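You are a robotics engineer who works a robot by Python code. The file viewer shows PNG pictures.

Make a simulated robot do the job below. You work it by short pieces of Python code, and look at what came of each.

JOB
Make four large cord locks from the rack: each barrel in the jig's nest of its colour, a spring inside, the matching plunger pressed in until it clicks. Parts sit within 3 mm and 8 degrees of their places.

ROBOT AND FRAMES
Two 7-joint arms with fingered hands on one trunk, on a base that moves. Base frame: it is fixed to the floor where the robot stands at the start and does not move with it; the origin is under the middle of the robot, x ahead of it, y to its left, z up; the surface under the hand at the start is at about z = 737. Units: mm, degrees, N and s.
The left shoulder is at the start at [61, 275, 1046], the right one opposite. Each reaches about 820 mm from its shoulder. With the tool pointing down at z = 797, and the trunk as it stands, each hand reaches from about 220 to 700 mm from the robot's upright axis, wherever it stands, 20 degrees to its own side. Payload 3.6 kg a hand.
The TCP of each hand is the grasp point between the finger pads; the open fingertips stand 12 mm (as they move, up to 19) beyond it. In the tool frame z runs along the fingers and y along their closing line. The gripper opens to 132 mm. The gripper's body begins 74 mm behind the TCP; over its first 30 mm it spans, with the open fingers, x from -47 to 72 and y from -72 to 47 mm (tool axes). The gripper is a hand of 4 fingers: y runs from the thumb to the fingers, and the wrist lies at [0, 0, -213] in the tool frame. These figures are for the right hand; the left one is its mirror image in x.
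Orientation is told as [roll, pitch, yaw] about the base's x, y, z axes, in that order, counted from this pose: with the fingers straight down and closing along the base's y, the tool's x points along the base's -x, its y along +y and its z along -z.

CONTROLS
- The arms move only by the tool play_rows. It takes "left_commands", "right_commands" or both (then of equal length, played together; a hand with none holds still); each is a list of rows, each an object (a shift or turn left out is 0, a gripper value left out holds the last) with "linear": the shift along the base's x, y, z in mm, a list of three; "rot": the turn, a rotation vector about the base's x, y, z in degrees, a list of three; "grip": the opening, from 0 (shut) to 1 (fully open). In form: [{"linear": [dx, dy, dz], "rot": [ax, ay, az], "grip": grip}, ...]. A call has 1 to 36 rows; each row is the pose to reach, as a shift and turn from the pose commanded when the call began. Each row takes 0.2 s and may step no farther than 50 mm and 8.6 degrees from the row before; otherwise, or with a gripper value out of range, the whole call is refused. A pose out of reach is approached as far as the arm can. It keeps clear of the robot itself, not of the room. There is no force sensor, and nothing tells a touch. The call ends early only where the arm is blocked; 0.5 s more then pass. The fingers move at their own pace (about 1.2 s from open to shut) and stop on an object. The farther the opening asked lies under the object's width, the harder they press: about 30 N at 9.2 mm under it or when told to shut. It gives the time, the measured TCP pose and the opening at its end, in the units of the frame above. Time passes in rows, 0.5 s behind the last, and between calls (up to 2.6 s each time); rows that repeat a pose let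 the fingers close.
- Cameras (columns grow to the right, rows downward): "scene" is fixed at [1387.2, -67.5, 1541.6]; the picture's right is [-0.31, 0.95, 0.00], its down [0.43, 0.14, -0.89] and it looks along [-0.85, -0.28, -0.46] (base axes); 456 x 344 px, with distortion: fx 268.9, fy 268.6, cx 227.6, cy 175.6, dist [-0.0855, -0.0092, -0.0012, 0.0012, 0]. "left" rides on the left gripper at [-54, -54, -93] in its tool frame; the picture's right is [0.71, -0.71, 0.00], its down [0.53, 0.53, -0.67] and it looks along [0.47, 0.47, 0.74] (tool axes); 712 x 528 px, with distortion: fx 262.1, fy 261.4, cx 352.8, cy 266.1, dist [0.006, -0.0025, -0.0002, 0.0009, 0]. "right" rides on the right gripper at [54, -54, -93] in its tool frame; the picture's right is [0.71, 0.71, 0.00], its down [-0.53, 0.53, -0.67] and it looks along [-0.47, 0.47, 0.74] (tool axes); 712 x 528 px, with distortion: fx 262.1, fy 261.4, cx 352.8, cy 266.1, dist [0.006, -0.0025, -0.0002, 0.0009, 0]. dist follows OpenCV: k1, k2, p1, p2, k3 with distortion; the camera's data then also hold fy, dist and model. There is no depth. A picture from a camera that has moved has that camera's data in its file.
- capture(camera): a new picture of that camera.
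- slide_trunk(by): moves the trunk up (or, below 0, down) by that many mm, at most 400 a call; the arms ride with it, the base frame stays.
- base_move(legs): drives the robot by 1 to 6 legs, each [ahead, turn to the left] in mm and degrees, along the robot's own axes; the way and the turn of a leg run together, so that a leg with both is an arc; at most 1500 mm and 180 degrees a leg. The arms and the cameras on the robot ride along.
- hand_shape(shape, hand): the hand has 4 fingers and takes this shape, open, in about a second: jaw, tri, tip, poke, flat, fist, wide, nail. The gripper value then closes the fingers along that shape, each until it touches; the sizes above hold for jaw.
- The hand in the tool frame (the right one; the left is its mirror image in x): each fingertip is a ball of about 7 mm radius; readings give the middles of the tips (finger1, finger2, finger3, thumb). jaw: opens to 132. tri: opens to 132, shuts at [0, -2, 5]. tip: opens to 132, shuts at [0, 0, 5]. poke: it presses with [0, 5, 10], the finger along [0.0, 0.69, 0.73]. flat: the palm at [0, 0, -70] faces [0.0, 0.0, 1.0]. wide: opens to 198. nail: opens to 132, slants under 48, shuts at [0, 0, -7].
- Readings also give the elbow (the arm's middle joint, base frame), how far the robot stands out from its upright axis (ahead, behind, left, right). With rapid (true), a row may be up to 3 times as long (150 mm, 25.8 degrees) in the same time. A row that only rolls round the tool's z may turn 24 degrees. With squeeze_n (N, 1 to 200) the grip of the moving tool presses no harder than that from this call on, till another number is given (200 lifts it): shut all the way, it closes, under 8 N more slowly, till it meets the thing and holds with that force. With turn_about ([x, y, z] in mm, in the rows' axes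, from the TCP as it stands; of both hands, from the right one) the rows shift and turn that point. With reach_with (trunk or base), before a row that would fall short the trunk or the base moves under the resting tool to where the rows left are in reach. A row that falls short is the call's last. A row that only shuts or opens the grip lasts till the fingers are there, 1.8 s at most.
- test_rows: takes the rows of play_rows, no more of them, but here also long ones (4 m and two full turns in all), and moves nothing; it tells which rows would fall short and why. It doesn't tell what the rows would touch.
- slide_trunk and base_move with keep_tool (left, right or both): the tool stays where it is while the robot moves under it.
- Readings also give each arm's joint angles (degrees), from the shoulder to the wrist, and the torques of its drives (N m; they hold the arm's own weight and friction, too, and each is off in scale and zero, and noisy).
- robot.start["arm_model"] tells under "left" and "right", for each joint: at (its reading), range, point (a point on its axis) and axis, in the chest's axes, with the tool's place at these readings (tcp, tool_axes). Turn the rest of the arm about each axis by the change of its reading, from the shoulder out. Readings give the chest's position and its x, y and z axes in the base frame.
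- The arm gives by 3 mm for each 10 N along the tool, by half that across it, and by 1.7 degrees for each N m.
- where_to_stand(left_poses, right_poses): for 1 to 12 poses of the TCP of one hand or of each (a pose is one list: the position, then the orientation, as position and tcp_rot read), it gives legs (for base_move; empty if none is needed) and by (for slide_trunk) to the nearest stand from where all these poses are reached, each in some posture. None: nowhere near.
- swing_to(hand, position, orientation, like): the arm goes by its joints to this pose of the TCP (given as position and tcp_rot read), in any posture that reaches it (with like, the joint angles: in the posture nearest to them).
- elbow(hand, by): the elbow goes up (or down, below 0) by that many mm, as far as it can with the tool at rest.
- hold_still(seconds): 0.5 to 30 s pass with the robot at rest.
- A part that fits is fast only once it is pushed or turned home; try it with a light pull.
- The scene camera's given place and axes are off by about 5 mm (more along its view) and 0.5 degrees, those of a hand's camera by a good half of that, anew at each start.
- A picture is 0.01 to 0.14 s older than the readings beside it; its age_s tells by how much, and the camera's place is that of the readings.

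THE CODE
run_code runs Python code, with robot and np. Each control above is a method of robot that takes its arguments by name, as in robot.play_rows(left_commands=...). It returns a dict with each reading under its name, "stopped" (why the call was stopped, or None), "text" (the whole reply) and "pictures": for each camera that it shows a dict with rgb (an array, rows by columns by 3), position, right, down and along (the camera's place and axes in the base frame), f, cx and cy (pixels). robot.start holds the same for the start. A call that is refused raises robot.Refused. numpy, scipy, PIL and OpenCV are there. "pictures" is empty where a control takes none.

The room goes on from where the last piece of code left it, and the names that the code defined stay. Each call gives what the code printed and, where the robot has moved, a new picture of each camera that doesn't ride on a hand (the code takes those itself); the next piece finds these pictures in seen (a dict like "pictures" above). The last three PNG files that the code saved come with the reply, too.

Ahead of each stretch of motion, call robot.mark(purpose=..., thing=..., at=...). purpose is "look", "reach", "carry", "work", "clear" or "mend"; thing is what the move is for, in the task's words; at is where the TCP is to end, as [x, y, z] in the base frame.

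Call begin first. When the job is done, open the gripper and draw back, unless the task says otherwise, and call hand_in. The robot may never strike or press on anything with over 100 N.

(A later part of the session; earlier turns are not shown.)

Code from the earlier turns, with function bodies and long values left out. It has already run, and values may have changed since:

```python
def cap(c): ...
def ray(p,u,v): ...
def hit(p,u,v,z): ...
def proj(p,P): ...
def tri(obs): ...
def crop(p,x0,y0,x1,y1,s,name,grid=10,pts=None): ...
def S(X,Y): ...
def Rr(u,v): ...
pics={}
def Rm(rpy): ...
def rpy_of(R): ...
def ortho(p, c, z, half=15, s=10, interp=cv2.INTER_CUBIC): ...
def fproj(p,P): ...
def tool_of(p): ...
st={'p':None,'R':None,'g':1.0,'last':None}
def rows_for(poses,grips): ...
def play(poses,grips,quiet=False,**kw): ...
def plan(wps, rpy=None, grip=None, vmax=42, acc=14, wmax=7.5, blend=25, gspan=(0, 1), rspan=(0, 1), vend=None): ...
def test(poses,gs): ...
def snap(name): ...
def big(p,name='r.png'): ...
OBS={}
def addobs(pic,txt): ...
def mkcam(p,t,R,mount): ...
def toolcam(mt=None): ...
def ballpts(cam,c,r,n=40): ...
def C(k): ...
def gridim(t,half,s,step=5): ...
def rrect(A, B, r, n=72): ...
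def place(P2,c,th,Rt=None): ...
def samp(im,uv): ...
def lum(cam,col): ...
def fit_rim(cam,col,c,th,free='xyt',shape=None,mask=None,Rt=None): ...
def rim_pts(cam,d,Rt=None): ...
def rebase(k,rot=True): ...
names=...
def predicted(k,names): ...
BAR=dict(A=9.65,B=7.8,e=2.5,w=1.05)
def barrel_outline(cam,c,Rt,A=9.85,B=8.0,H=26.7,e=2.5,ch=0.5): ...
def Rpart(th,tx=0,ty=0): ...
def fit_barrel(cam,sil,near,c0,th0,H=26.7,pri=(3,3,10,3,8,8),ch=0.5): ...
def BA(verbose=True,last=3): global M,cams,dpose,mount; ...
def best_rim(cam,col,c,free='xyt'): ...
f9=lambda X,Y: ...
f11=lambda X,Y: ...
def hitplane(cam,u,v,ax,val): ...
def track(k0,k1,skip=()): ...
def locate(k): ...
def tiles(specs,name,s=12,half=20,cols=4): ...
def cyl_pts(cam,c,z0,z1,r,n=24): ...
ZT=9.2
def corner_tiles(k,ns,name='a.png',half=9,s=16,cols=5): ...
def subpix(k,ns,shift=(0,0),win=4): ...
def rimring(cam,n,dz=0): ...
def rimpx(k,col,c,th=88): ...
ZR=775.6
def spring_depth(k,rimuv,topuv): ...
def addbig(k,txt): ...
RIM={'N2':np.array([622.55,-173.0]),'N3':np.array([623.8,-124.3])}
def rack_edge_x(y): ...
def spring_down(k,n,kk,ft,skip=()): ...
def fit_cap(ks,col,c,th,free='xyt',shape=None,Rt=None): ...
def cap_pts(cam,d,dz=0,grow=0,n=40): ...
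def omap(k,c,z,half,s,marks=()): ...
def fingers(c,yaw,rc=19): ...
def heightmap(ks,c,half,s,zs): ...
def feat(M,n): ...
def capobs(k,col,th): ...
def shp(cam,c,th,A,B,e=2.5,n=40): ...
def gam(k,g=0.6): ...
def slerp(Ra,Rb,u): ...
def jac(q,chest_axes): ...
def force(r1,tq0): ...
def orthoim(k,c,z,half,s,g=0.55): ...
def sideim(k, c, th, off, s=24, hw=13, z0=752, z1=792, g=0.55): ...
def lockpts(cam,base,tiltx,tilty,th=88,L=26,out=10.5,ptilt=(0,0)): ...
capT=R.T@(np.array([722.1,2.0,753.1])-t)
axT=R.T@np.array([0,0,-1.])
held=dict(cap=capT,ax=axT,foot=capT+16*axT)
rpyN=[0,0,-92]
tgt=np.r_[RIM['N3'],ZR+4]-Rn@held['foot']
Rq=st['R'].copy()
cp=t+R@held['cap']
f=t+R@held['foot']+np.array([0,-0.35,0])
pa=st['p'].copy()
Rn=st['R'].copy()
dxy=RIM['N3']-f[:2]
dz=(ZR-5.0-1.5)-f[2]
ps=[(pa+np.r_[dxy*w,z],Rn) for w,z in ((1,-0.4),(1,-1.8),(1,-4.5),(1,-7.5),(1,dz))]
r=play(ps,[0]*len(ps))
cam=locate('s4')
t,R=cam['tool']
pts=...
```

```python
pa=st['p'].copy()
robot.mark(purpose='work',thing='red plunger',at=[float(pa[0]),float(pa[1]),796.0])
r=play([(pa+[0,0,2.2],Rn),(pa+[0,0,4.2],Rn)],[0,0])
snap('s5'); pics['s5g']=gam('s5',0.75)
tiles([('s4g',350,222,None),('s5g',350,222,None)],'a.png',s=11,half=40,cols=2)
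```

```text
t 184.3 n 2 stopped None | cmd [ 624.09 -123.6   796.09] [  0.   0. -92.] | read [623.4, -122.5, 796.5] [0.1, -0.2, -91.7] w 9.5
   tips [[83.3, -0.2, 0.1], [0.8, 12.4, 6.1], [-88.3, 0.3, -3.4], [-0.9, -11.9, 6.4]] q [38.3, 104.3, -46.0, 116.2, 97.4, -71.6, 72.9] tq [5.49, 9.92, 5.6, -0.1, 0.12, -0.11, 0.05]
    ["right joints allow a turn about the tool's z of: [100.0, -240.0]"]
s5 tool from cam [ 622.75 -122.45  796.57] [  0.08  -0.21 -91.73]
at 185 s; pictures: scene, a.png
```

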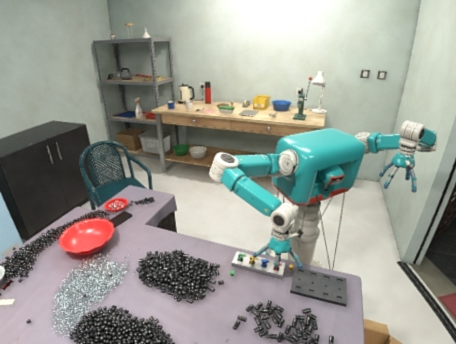

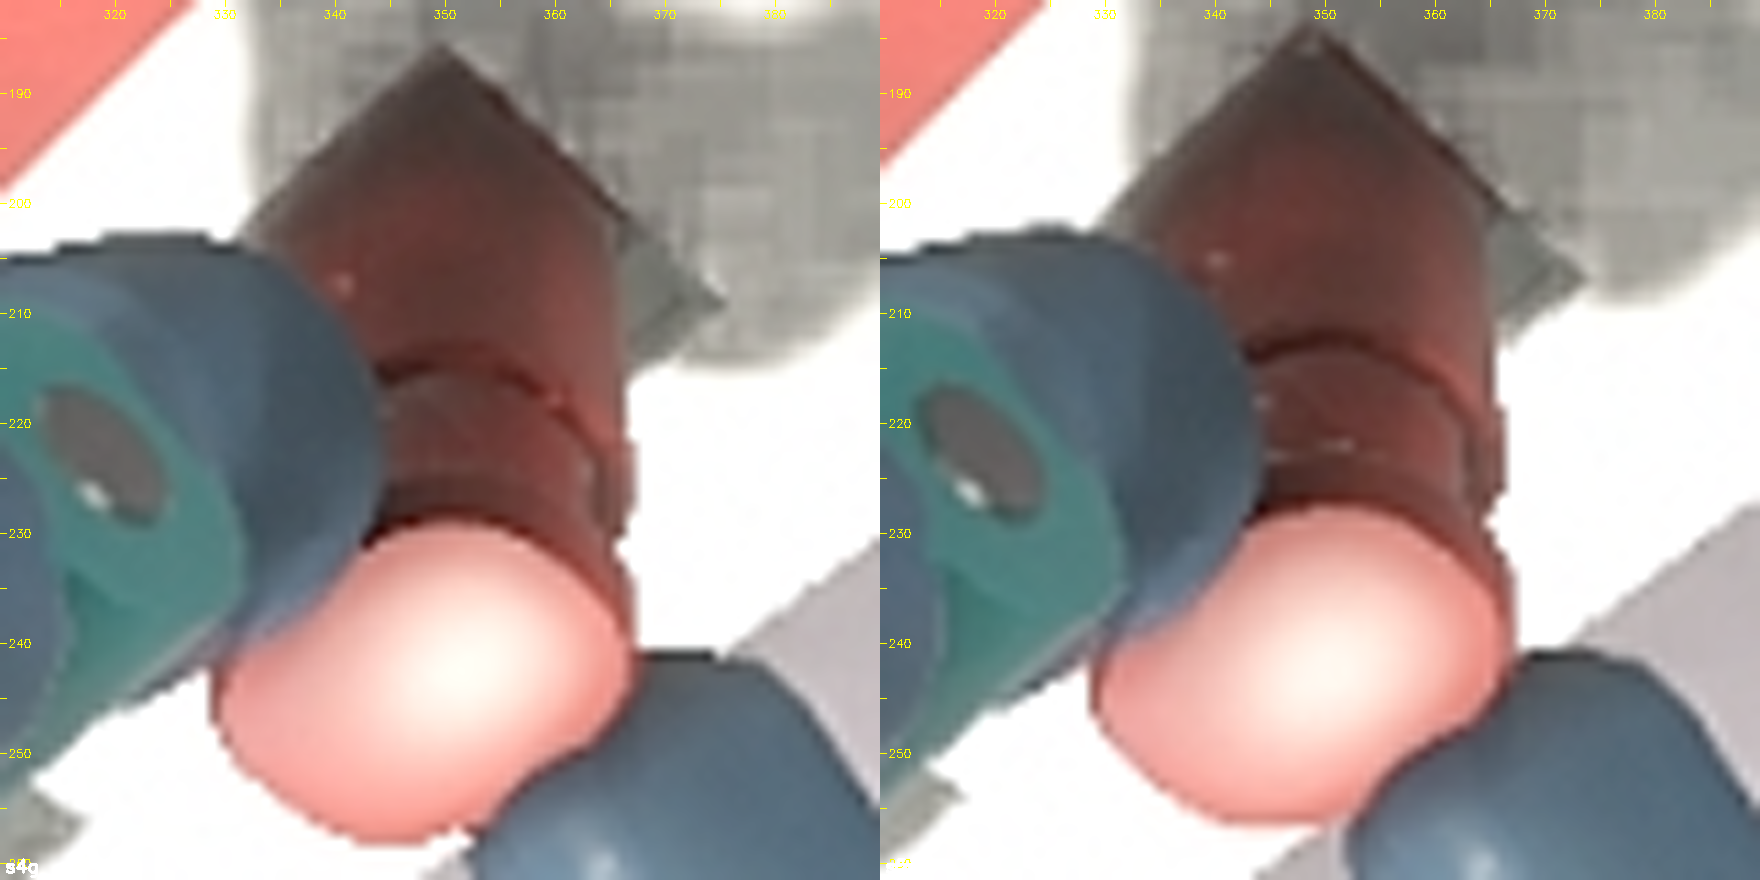

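```python
cams.pop('s4',None)
ns=['N3mp','N3pp','Jpp','Jmp','Jmm','Kmm','B0pm','N2pp']
corner_tiles('s4',ns,'a.png',cols=4,half=8,s=18)
corner_tiles('s5',ns,'b.png',cols=4,half=8,s=18)
print(force(st['last'],[4.5,9.31,5.23,-1.01,0,-0.02,-0.04]))
```

```text
{'N3mp': [352.3, 183.9], 'N3pp': [378.0, 208.4], 'Jpp': [420.0, 208.2], 'Jmp': [329.6, 110.5], 'Jmm': [159.0, 314.3], 'Kmm': [398.4, 14.0], 'B0pm': [469.2, 55.7], 'N2pp': [320.3, 255.8]}
{'N3mp': [350.2, 185.3], 'N3pp': [375.4, 209.2], 'Jpp': [416.4, 209.1], 'Jmp': [327.8, 114.2], 'Jmm': [160.5, 313.0], 'Kmm': [394.1, 21.7], 'B0pm': [463.0, 61.6], 'N2pp': [319.2, 255.5]}
(array([-2.5, -0.4,  4. ]), array([ 0.27,  0.1 , -0.33,  0.27, -0.34,  0.16,  0.09]), 2.2)
at 185 s; pictures: a.png, b.png
```

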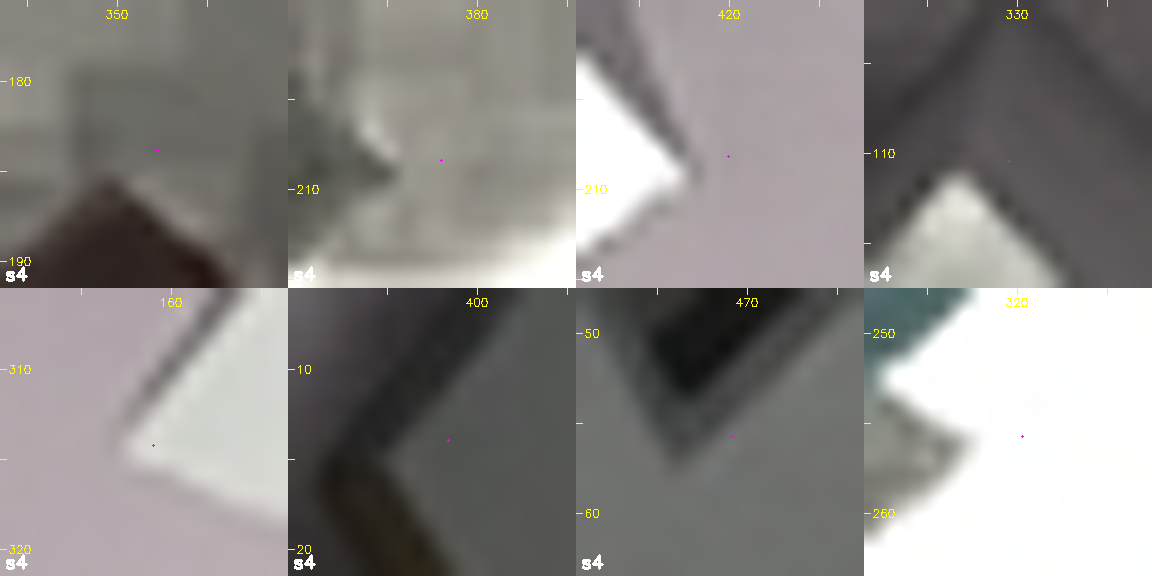

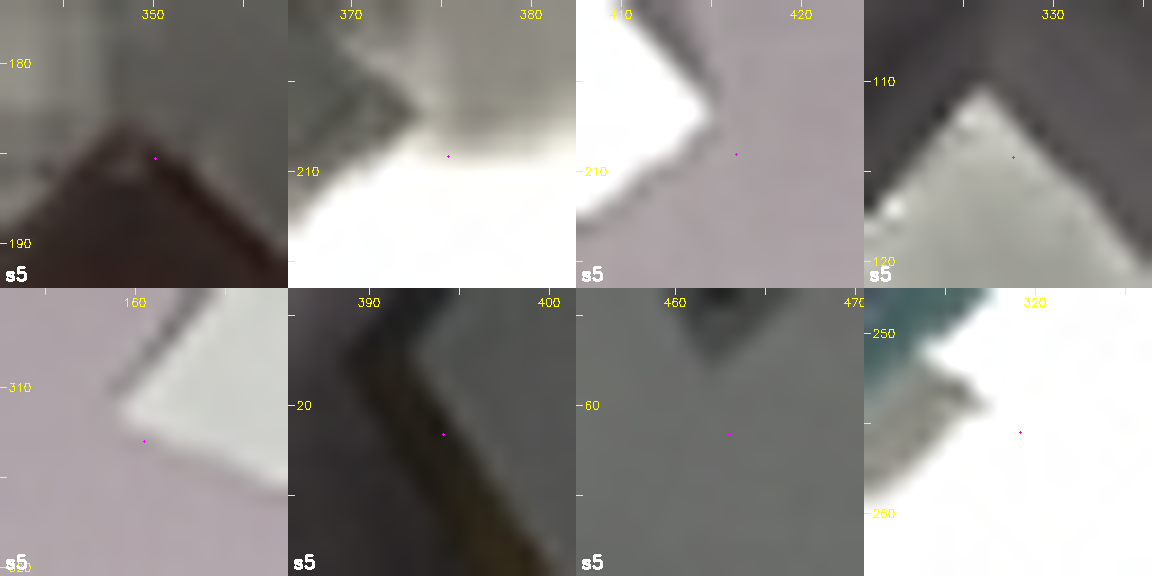

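```python
OBS['s4']=[];OBS['s5']=[]
addobs('s4','N3mp 349.6 185.1; N3pp 375.8 209.1; Jpp 418.2 209.2; Jmp 326.8 110.7; Jmm 156.8 314.6; Kmm 394.9 14.9; B0pm 466.2 57.8; N2pp 318.0 256.0')
addobs('s5','N3mp 348.5 183.0; N3pp 374.3 207.0; Jpp 415.2 207.0; Jmp 326.1 110.1; Jmm 158.7 311.4; Kmm 392.3 17.2; B0pm 462.0 58.3; N2pp 317.7 253.9')
T=[]
for k in ('s4','s5'):
    cam=locate(k)
    pts=np.vstack([rim_pts(cam,dict(x=RIM['N3'][0],y=RIM['N3'][1],z=ZR,t=88,**BAR)),shp(cam,np.r_[RIM['N3'],786.6],88,8.6,6.8)])
    T.append((k+'g',350,232,pts))
tiles(T,'a.png',s=14,half=30,cols=2)
```

```text
s4 dpose [ 0.76  1.08 -0.3   0.01  0.01  0.1 ] rms 0.37 tool [ 624.   -123.57  793.64] [  0.22  -0.22 -91.69]
s5 dpose [ 1.44 -0.33  0.27 -0.02  0.01  0.07] rms 0.23 tool [ 624.19 -122.78  796.83] [  0.06  -0.23 -91.67]
at 185 s; pictures: a.png
```

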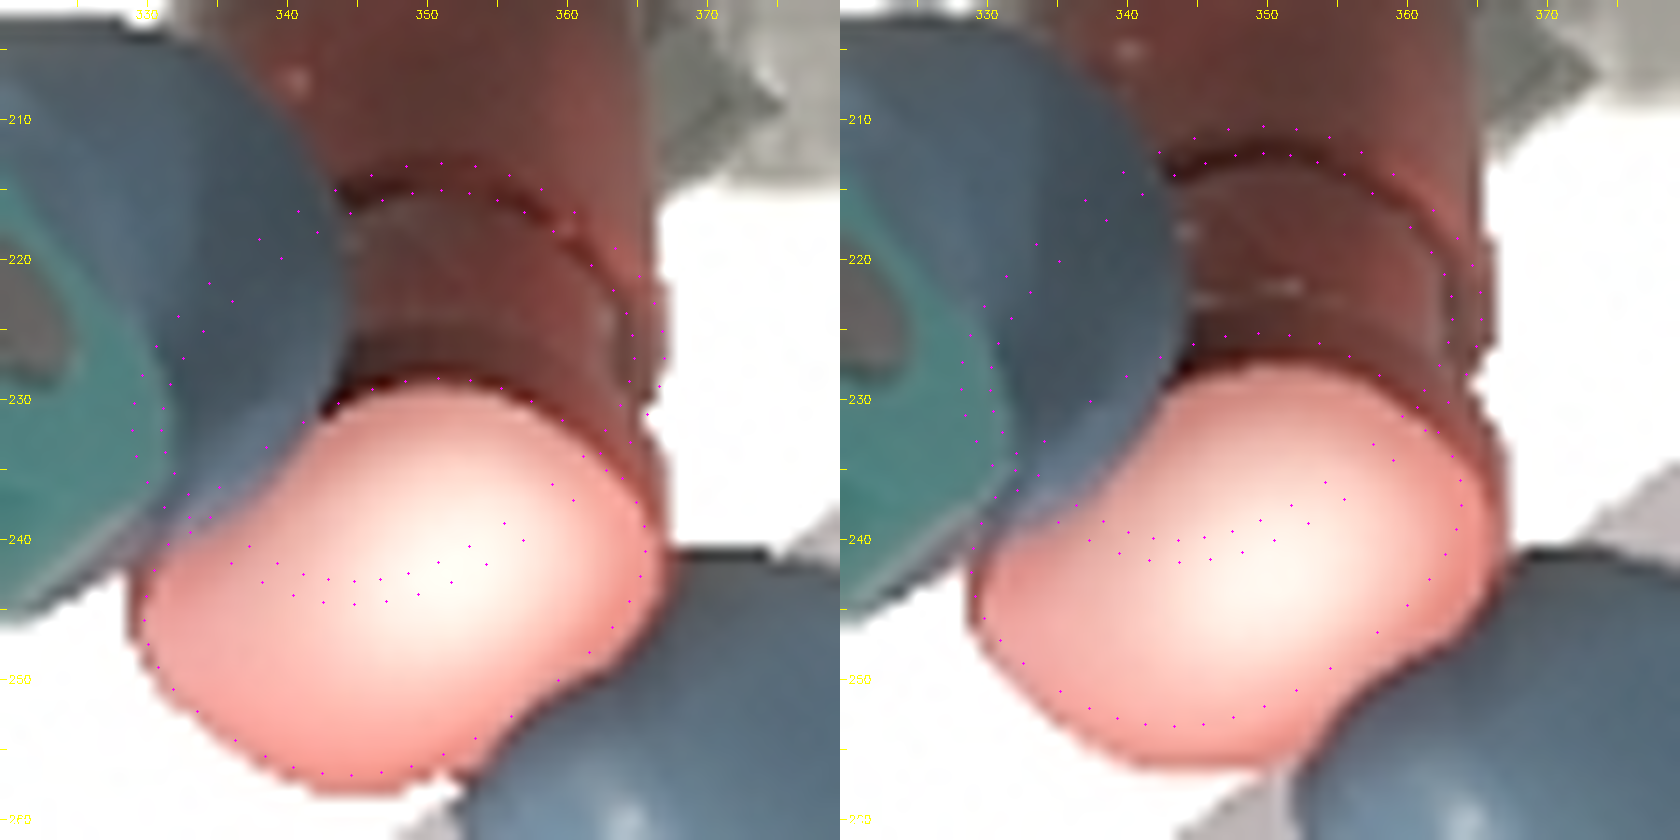

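```python
rebase('s5',rot=False)
pa=st['p'].copy(); Ra=st['R'].copy()
pd=np.array([624.05,-123.7,792.6])
Rp=Rm([0,-2,-92])
pT=np.r_[RIM['N3']-(Rp@np.array([0.2,1.2,ZT]))[:2],806.5]; print(pT)
robot.mark(purpose='work',thing='red plunger',at=[float(pT[0]),float(pT[1]),801.0])
ps=[(pa+(pd-pa)*0.65,Ra),(pd,Ra),(pd,Ra),(pd,Ra)]; gs=[0,0,0,24/132]
r=play(ps,gs,quiet=True)
ps=[];gs=[]
for u,w,g in ((0.35,0.1,24),(0.8,0.55,24),(1,1,24),(1,1,13),(1,1,1)):
    ps.append((pd+(pT-pd)*np.array([w,w,u]),slerp(Ra,Rp,w))); gs.append(g/132)
r=play(ps,gs,squeeze_n=200); tq0=r['right_joint torques']
snap('s6'); pics['s6g']=gam('s6',0.75)
corner_tiles('s6',['N3mm','N3mp','N3pp','Jpp','Jmp','Jmm','Kmm','B0pm'],'b.png',cols=4,half=8,s=18)
crop(pics['s6g'],315,165,390,265,9,'a.png')
```

```text
[ 622.6  -124.14  806.5 ]
t 190.3 n 5 stopped None | cmd [ 622.6  -124.14  806.5 ] [  0.  -2. -92.] | read [622.0, -124.5, 807.9] [0.2, -2.2, -91.6] w 0.1
   tips [[93.0, 0.6, -7.1], [-0.1, 4.1, 4.6], [-93.7, 0.4, -8.3], [-0.7, -2.6, 5.2]] q [39.6, 104.1, -45.2, 116.5, 97.4, -75.3, 73.8] tq [5.19, 9.24, 5.42, -0.44, 0.05, -0.08, 0.02]
    ["right joints allow a turn about the tool's z of: [90.0, -240.0]"]
s6 tool from cam [ 623.45 -124.81  804.11] [  0.16  -2.21 -91.68]
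{'N3mm': [325.4, 200.4], 'N3mp': [354.4, 173.2], 'N3pp': [378.9, 197.4], 'Jpp': [419.2, 197.8], 'Jmp': [333.4, 101.9], 'Jmm': [169.8, 297.1], 'Kmm': [400.0, 9.1], 'B0pm': [467.9, 49.7]}
at 191 s; pictures: scene, b.png, a.png
```

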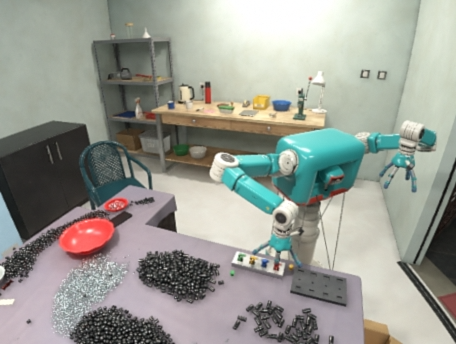

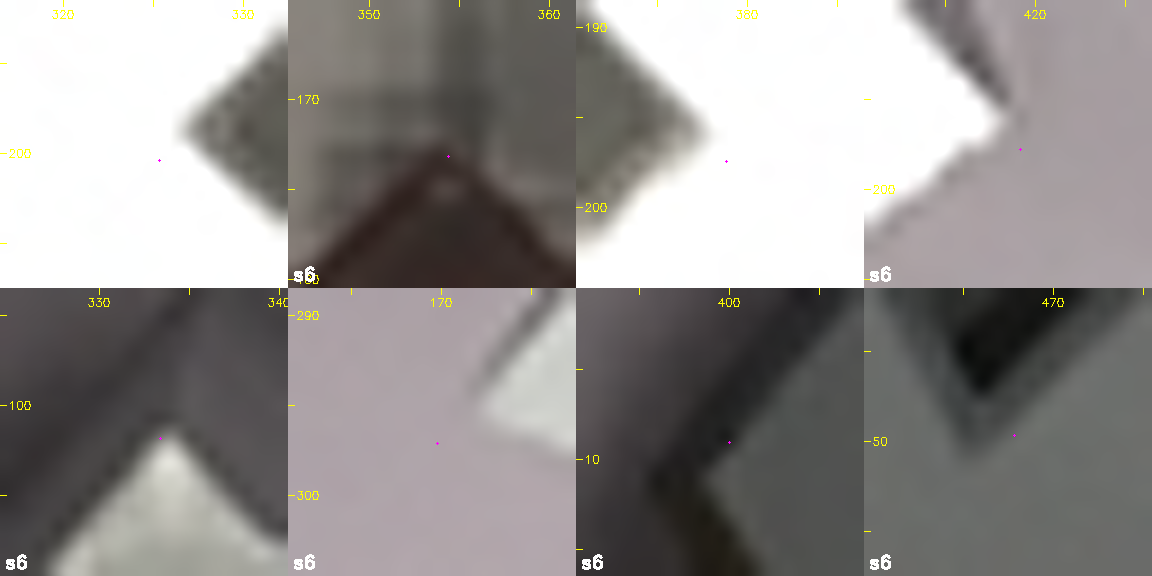

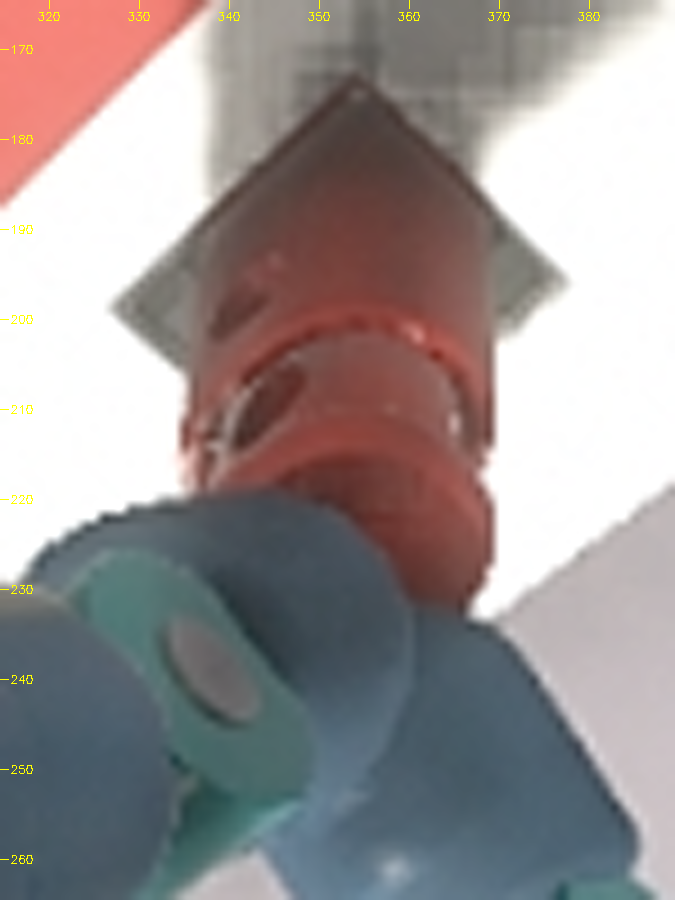

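```python
addobs('s6','N3mm 326.2 198.8; N3mp 354.1 171.9; N3pp 378.0 196.0; Jpp 418.8 196.3; Jmp 333.8 101.1; Jmm 171.9 295.4; Kmm 398.5 11.1; B0pm 465.3 51.2')
cam=locate('s6')
T=[]
for z in (786.6,788.0):
    pts=np.vstack([rim_pts(cam,dict(x=RIM['N3'][0],y=RIM['N3'][1],z=ZR,t=88,**BAR)),shp(cam,np.r_[RIM['N3'],z],88,8.6,6.8)])
    T.append(('s6g',352,212,pts))
tiles(T,'a.png',s=16,half=24,cols=2)
```

```text
s6 dpose [-0.3   0.41  2.64  0.04  0.03 -0.03] rms 0.34 tool [ 623.15 -124.4   806.74] [  0.13  -2.17 -91.71]
at 191 s; pictures: a.png
```

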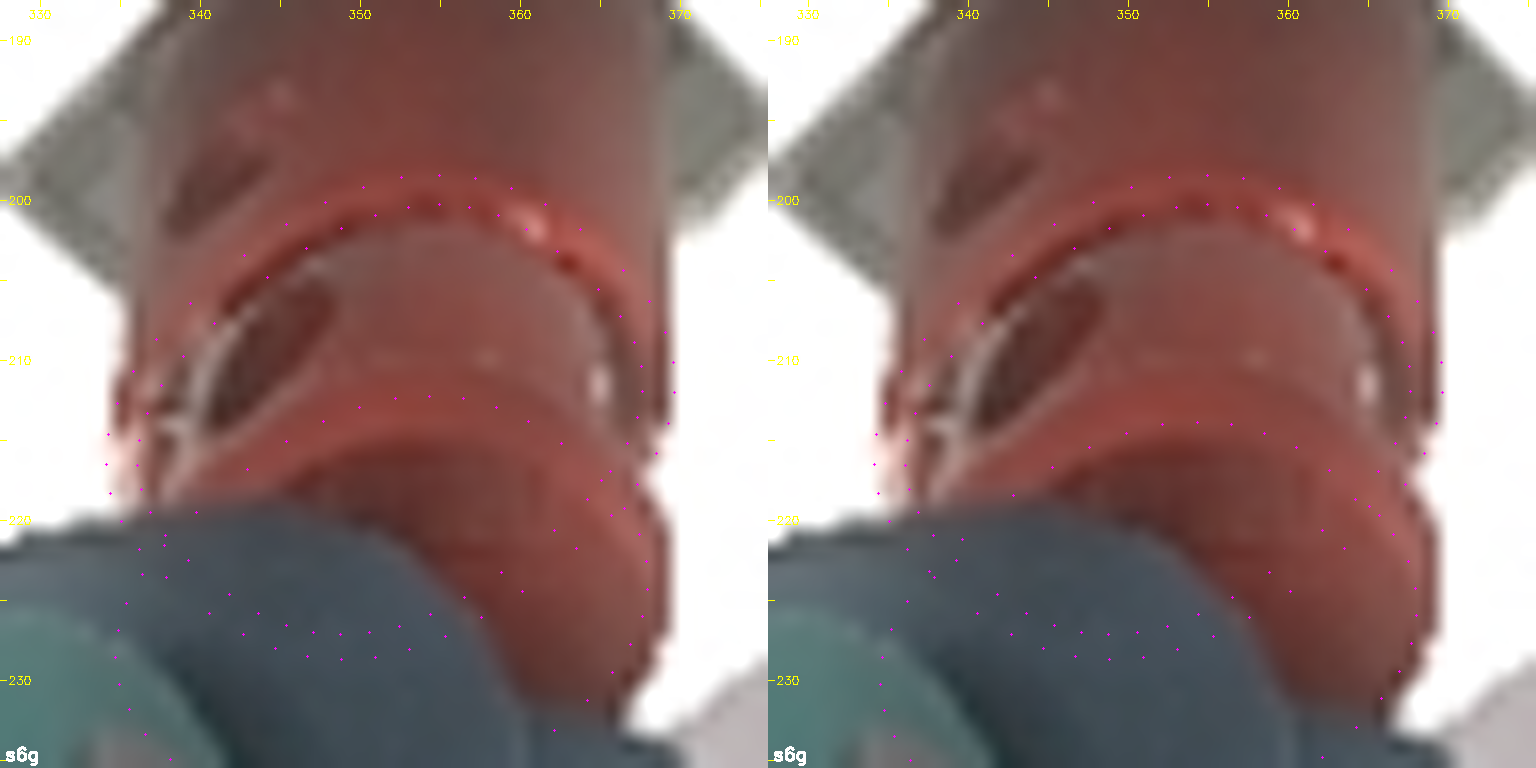

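```python
rebase('s6',rot=False)
pa=st['p'].copy(); Rp=st['R'].copy()
def presspath(pa,zs,dx,dy,zc=802.5):
    out=[]
    for z in zs:
        u=np.clip((zc-z)/(zc-zs[-1]),0,1); out.append(np.array([pa[0]+dx*u,pa[1]+dy*u,z]))
    return out
PP=presspath(pa,[804.5,801.5,798,794,790,786.3,783.5,782.5],-0.7,-2.5)
r=play([(p,Rp) for p in PP],[st['g']]*len(PP)); print(force(r,tq0))
snap('s7'); pics['s7g']=gam('s7',0.75); track('s6','s7'); cam=locate('s7')
pts=np.vstack([rim_pts(cam,dict(x=RIM['N3'][0],y=RIM['N3'][1],z=ZR,t=88,**BAR)),shp(cam,np.r_[RIM['N3'],786.6],88,8.6,6.8)])
tiles([('s7g',352,215,pts),('r11g',352,215,None)],'a.png',s=16,half=24,cols=2)
```

```text
t 195.4 n 8 stopped None | cmd [ 622.45 -126.9   782.5 ] [  0.  -2. -92.] | read [622.3, -123.4, 802.5] [1.3, -1.7, -91.8] w 0.1
   tips [[80.6, -0.9, 1.4], [0.0, 3.8, 3.6], [-74.7, -0.4, 4.0], [-0.2, -1.1, 3.9]] q [38.5, 103.8, -45.4, 116.6, 95.9, -73.4, 74.2] tq [-6.4, 0.95, -5.01, 1.16, 0.03, 0.09, 0.0]
    ["right joints allow a turn about the tool's z of: [90.0, -240.0]"]
(array([  0.5,  -0.7, -37.7]), array([-0.33,  0.06,  0.31,  0.1 , -0.09,  0.13, -0.02]), -37.6)
s7 tool from cam [ 622.59 -122.97  800.36] [  1.26  -1.5  -91.75]
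[('N3mm', 322.5, 205.0), ('N3mp', 351.7, 177.9), ('N3pp', 375.7, 201.8), ('Jpp', 417.2, 201.5), ('Jmp', 329.5, 105.8), ('Jmm', 164.7, 303.8), ('Kmm', 395.5, 12.4), ('B0pm', 464.7, 53.9)]
s7 dpose [ 0.45 -0.58  0.58 -0.    0.02  0.01] rms 0.34 tool [ 623.04 -123.55  800.93] [  1.24  -1.5  -91.73]
at 196 s; pictures: scene, a.png
```

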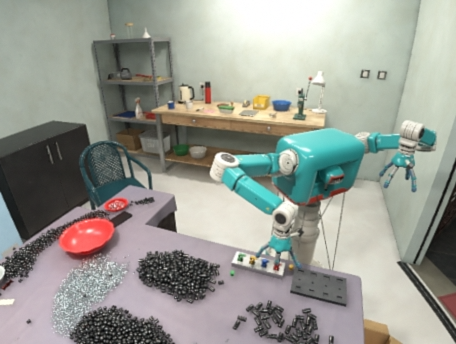

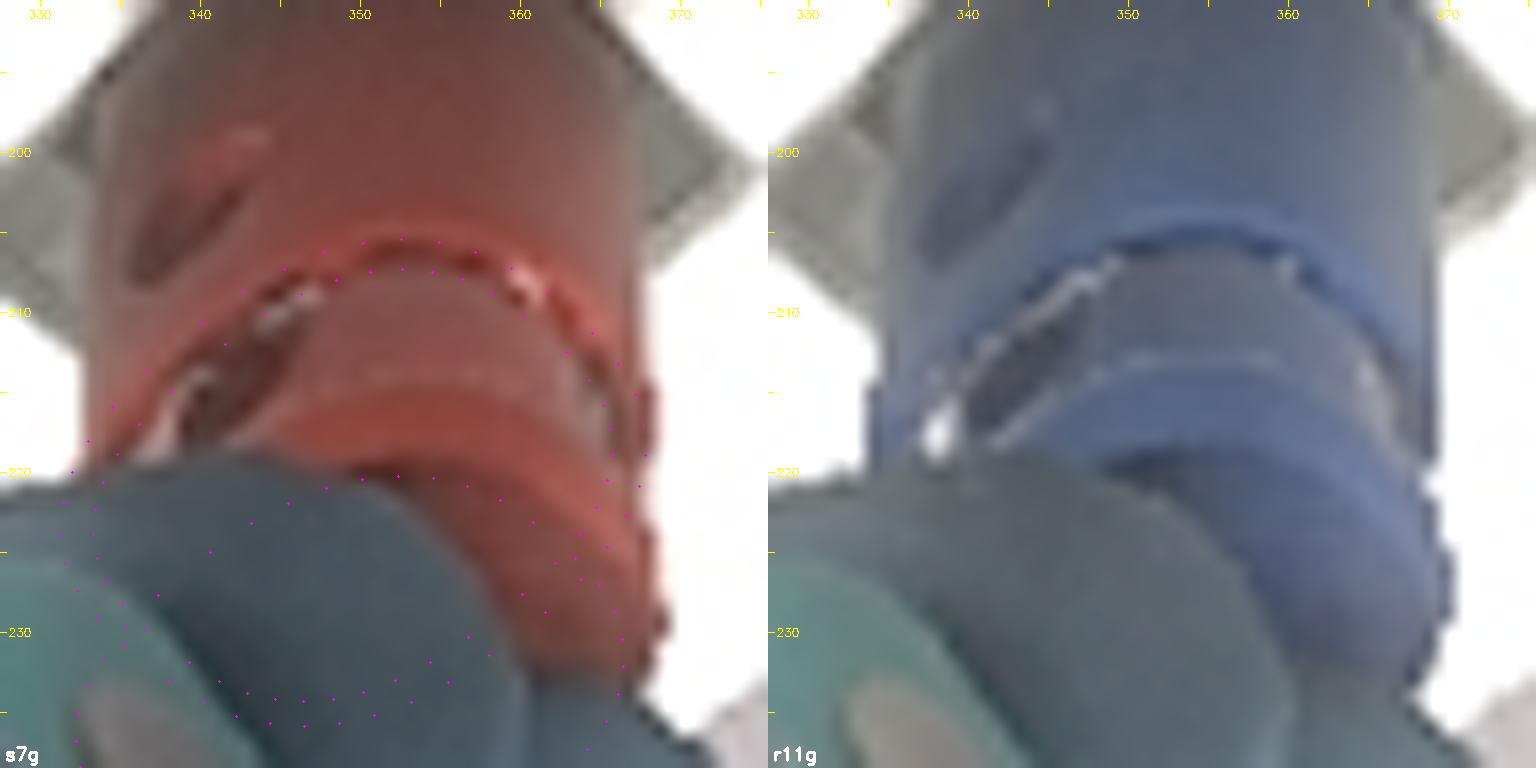

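```python
def release_and_straddle(PP,pa,ctr,Rp,op=27,zg=792.0):
    pe=PP[-1]; top=np.r_[pa[:2],806.5]
    W=[(pe+(top-pe)*u,1) for u in (0.17,0.47,0.78,0.97)]+[(top,1),(top,op)]
    W+=[(np.r_[top[:2]+(ctr-top[:2])*w,z],op) for w,z in ((0.7,803),(1,798),(1,793.8),(1,zg))]
    return play([(p,Rp) for p,g in W],[g/132 for p,g in W])
ctr=RIM['N3']-(Rp@np.array([0,0,ZT]))[:2]; print(ctr)
robot.mark(purpose='work',thing='red plunger',at=[float(ctr[0]),float(ctr[1]),795.0])
r=release_and_straddle(PP,pa,ctr,Rp)
snap('s8'); pics['s8g']=gam('s8',0.75)
tiles([('s8g',350,222,None),('r14g',350,222,None)],'a.png',s=10,half=44,cols=2)
```

```text
[ 623.81 -123.98]
t 199.4 n 10 stopped None | cmd [ 623.81 -123.98  792.  ] [  0.  -2. -92.] | read [622.4, -125.1, 791.5] [0.3, -2.3, -91.7] w 26.2
   tips [[95.7, 0.2, -9.8], [0.0, 20.1, 4.5], [-92.1, -0.7, -5.5], [0.1, -19.8, 5.8]] q [38.3, 102.6, -45.6, 116.1, 95.4, -74.2, 74.4] tq [4.8, 9.06, 5.4, -0.07, -0.02, 0.0, -0.02]
    ["right joints allow a turn about the tool's z of: [90.0, -240.0]"]
s8 tool from cam [ 623.14 -125.2   791.81] [  0.29  -2.19 -91.7 ]
at 200 s; pictures: scene, a.png
```

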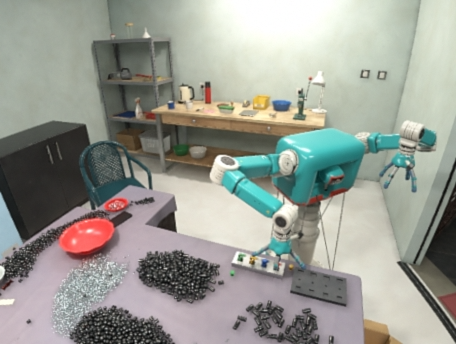

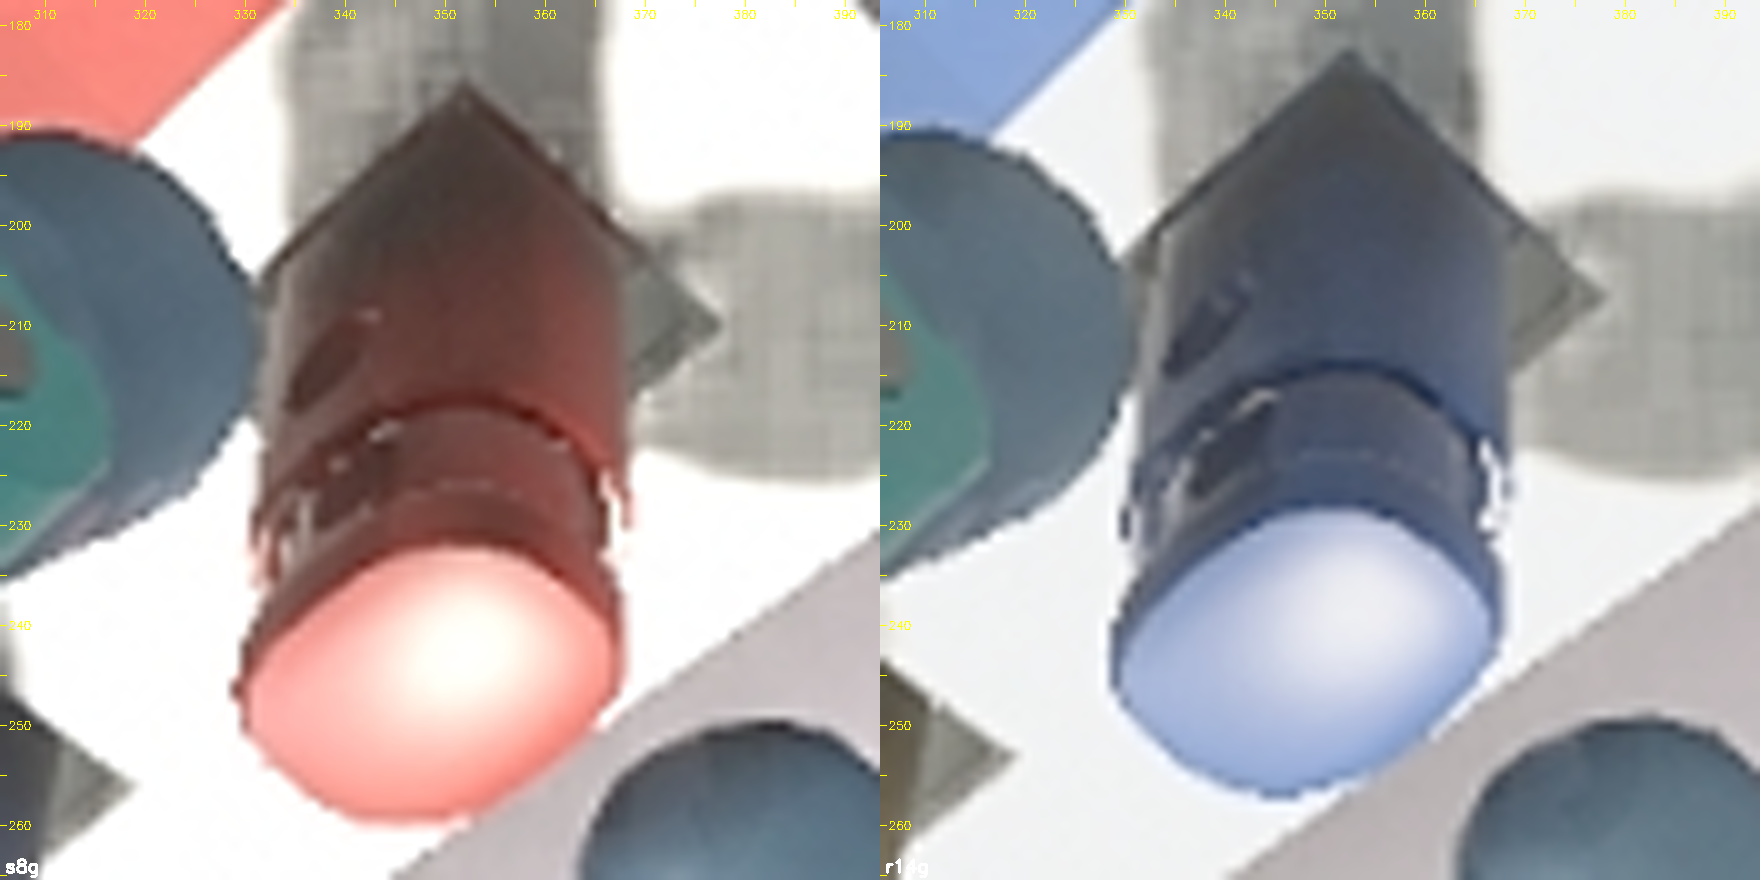

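```python
pa=st['p']+np.array([0,0,1.8])
r=play([(pa,Rp),(pa,Rp),(pa+[0,0,2.0],Rp),(pa+[0,0,4.0],Rp)],[21/132,0,0,0],squeeze_n=4)
snap('s9'); pics['s9g']=gam('s9',0.75)
tiles([('s8g',350,222,None),('s9g',350,222,None)],'a.png',s=10,half=44,cols=2)
```

```text
t 204.5 n 4 stopped None | cmd [ 623.81 -123.98  797.8 ] [  0.  -2. -92.] | read [622.3, -123.6, 798.4] [0.2, -2.3, -91.7] w 10.8
   tips [[90.5, 0.8, -3.9], [-0.5, 13.0, 5.3], [-88.9, -0.4, -3.2], [0.9, -11.8, 4.8]] q [38.6, 103.2, -45.2, 116.2, 96.2, -74.6, 74.1] tq [5.26, 9.65, 5.41, -0.7, 0.06, -0.12, -0.02]
    ["right joints allow a turn about the tool's z of: [90.0, -240.0]"]
s9 tool from cam [ 622.45 -123.94  796.94] [  0.09  -2.12 -91.77]
at 205 s; pictures: scene, a.png
```

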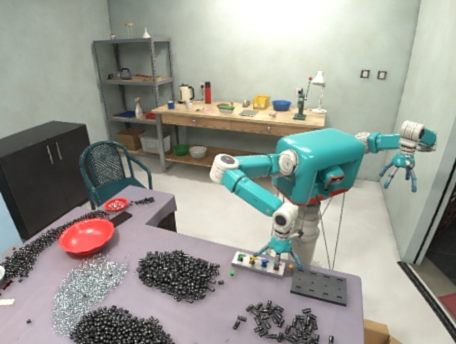

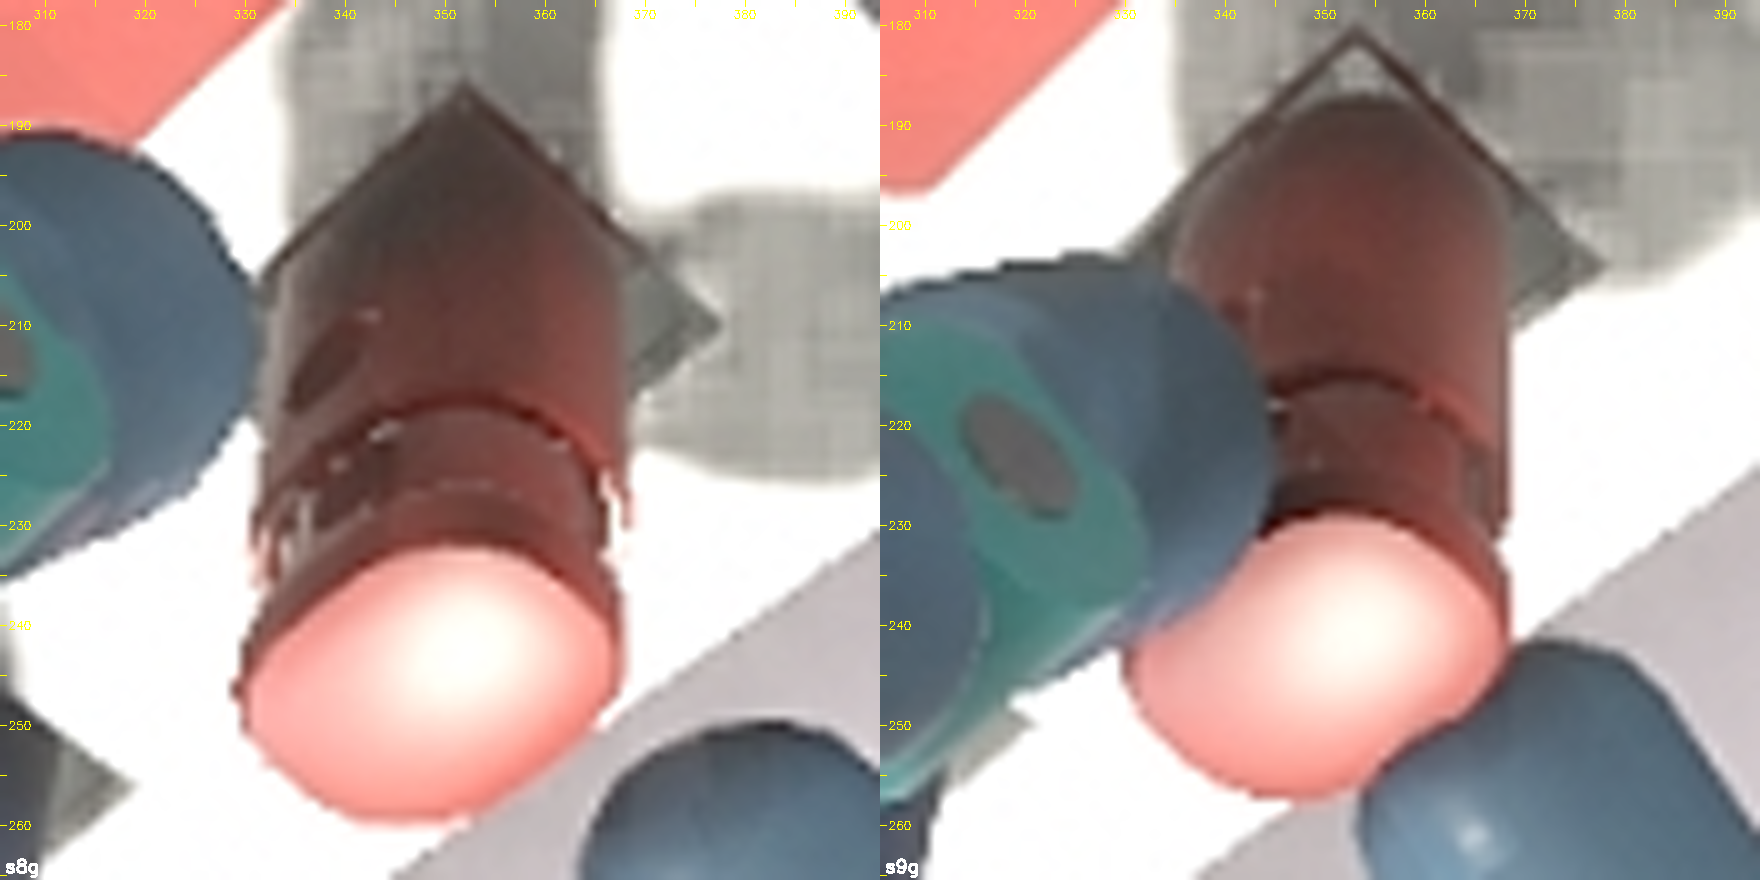

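```python
pa=st['p'].copy()
robot.mark(purpose='clear',thing='red lock',at=[float(pa[0]),float(pa[1]),808.0])
r=play([(pa+[0,0,-2.4],Rp),(pa+[0,0,-4.2],Rp),(pa+[0,0,-4.2],Rp),(pa+[0,0,-4.2],Rp)],[0,0,0,27/132])
snap('s10'); pics['s10g']=gam('s10',0.75)
tiles([('s8g',350,222,None),('s10g',350,222,None)],'a.png',s=8,half=44,cols=2)
PY=np.array([589.7,-71.6]); rpyY=[0,0,-103]
pa=st['p'].copy()
ps,gs=plan([[pa[0],pa[1],813],[PY[0]+2,PY[1]-3,809],[PY[0],PY[1],774]],rpy=rpyY,grip=28/132,vmax=36,acc=9,blend=[10,18],rspan=(0.2,0.9),vend=7,wmax=8.3)
for p,R in ps: print(p,rpy_of(R))
print(test(ps,gs)[:300])
```

```text
t 207.5 n 4 stopped None | cmd [ 623.81 -123.98  793.6 ] [  0.  -2. -92.] | read [623.5, -124.2, 794.1] [0.2, -2.3, -91.7] w 25.4
   tips [[92.7, -0.4, -7.5], [0.3, 20.0, 5.9], [-93.3, 0.0, -7.3], [0.2, -19.7, 6.5]] q [38.3, 102.7, -45.4, 116.1, 95.6, -74.3, 74.3] tq [5.27, 9.53, 5.51, -0.45, 0.05, -0.07, -0.02]
    ["right joints allow a turn about the tool's z of: [90.0, -240.0]"]
s10 tool from cam [ 623.7  -124.82  792.18] [  0.16  -2.19 -91.73]
[ 623.81 -123.98  797.26] [  0.  -2. -92.]
[ 623.3  -123.19  808.1 ] [  0.01  -1.91 -92.47]
[ 614.24 -109.26  811.81] [  0.03  -1.59 -94.24]
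[600.32 -87.85 810.  ] [  0.05  -1.18 -96.52]
[591.8  -74.78 799.22] [  0.04  -0.73 -98.96]
[590.35 -72.57 785.32] [   0.03   -0.33 -101.17]
[589.86 -71.84 776.83] [   0.     -0.04 -102.78]
[589.7 -71.6 774. ] [   0.    0. -103.]
every row is in reach
right fingertips at the last pose, as now bent (base frame): [[610.0, 18.0, 780.0], [609.0, -76.0, 769.0], [569.0, -162.0, 781.0], [570.0, -68.0, 769.0]]
at 209 s; pictures: scene, a.png
```

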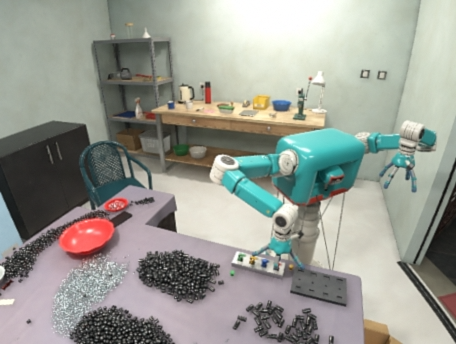

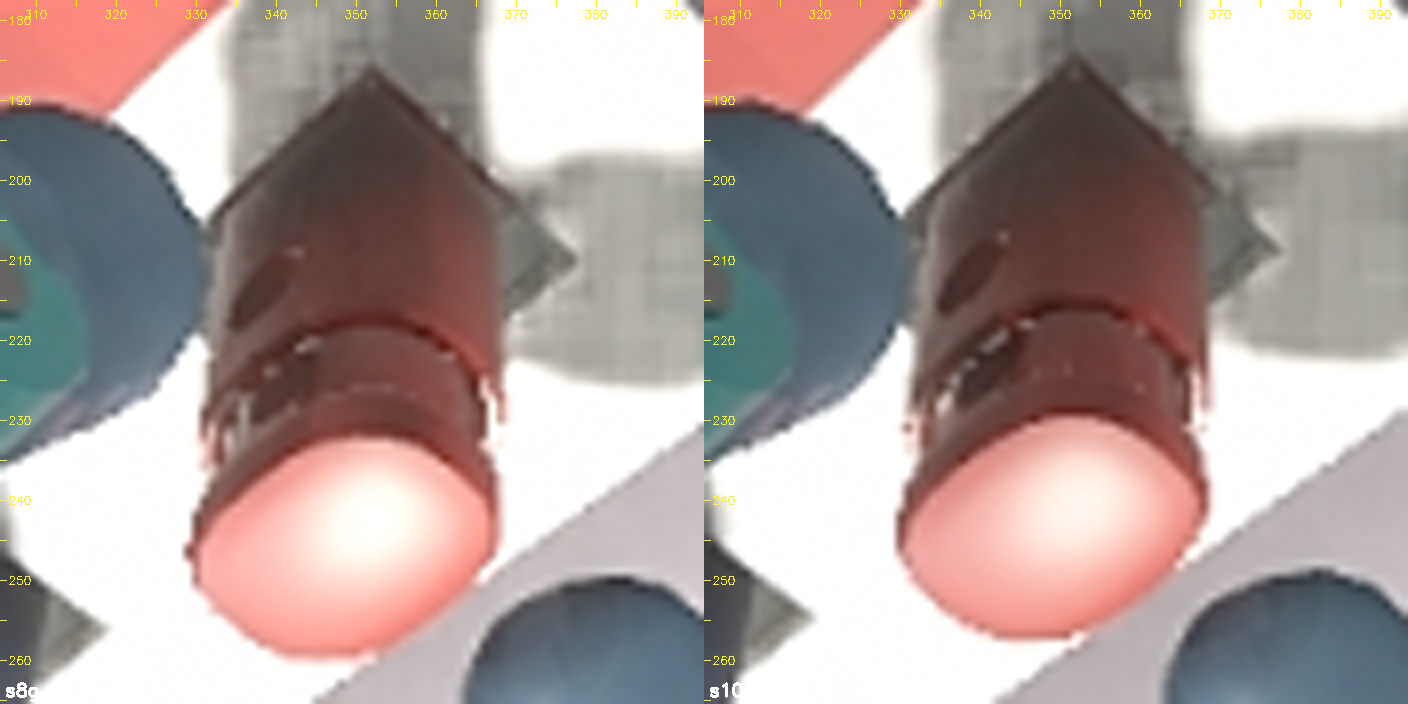

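```python
robot.mark(purpose='reach',thing='yellow plunger',at=[589.7,-71.6,759.8])
r=play(ps,gs)
snap('u1'); big(pics['u1'])
allK=list(names)+['Jpp','Jmp','Jmm','Jpm']+['N%d%s'%(i,s) for i in range(4) for s in ('pp','pm','mp','mm')]
pp=predicted('u1',allK)
vis=[n for n in allK if 8<pp[n][0]<704 and 8<pp[n][1]<380]
print({n:pp[n].round(0).tolist() for n in vis})
```

```text
t 211.0 n 8 stopped None | cmd [589.7 -71.6 774. ] [   0.    0. -103.] | read [588.1, -73.2, 774.5] [0.0, -0.1, -102.8] w 25.4
   tips [[91.5, -0.3, -6.7], [0.3, 20.0, 5.9], [-92.2, -0.1, -5.6], [0.2, -19.7, 6.5]] q [42.6, 94.4, -47.3, 120.9, 89.7, -76.3, 97.1] tq [6.45, 7.85, 5.4, -0.13, 0.0, -0.12, -0.06]
    ["right joints allow a turn about the tool's z of: [70.0, -270.0]"]
u1 tool from cam [590.46 -72.36 773.64] [  -0.1    -0.14 -102.73]
{'B0pp': [458.0, 164.0], 'B0pm': [421.0, 202.0], 'B0mp': [427.0, 138.0], 'B0mm': [391.0, 181.0], 'B1pp': [572.0, 45.0], 'B1pm': [512.0, 108.0], 'B1mm': [480.0, 74.0], 'P0pp': [549.0, 247.0], 'P0pm': [520.0, 266.0], 'P0mp': [535.0, 235.0], 'P0mm': [505.0, 256.0], 'P1pp': [655.0, 178.0], 'P1pm': [611.0, 206.0], 'P1mp': [642.0, 159.0], 'P1mm': [597.0, 191.0], 'S0': [481.0, 217.0], 'S1': [582.0, 131.0], 'Kpm': [510.0, 289.0], 'Kmm': [356.0, 191.0], 'Jpp': [409.0, 302.0], 'Jmp': [317.0, 257.0], 'N1pp': [304.0, 366.0], 'N1pm': [292.0, 376.0], 'N1mp': [282.0, 360.0], 'N1mm': [271.0, 371.0], 'N2pp': [334.0, 340.0], 'N2pm': [318.0, 354.0], 'N2mp': [310.0, 332.0], 'N2mm': [295.0, 346.0], 'N3pp': [373.0, 307.0], 'N3pm': [353.0, 324.0], 'N3mp': [347.0, 295.0], 'N3mm': [328.0, 314.0]}
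at 212 s; pictures: scene, r.png
```

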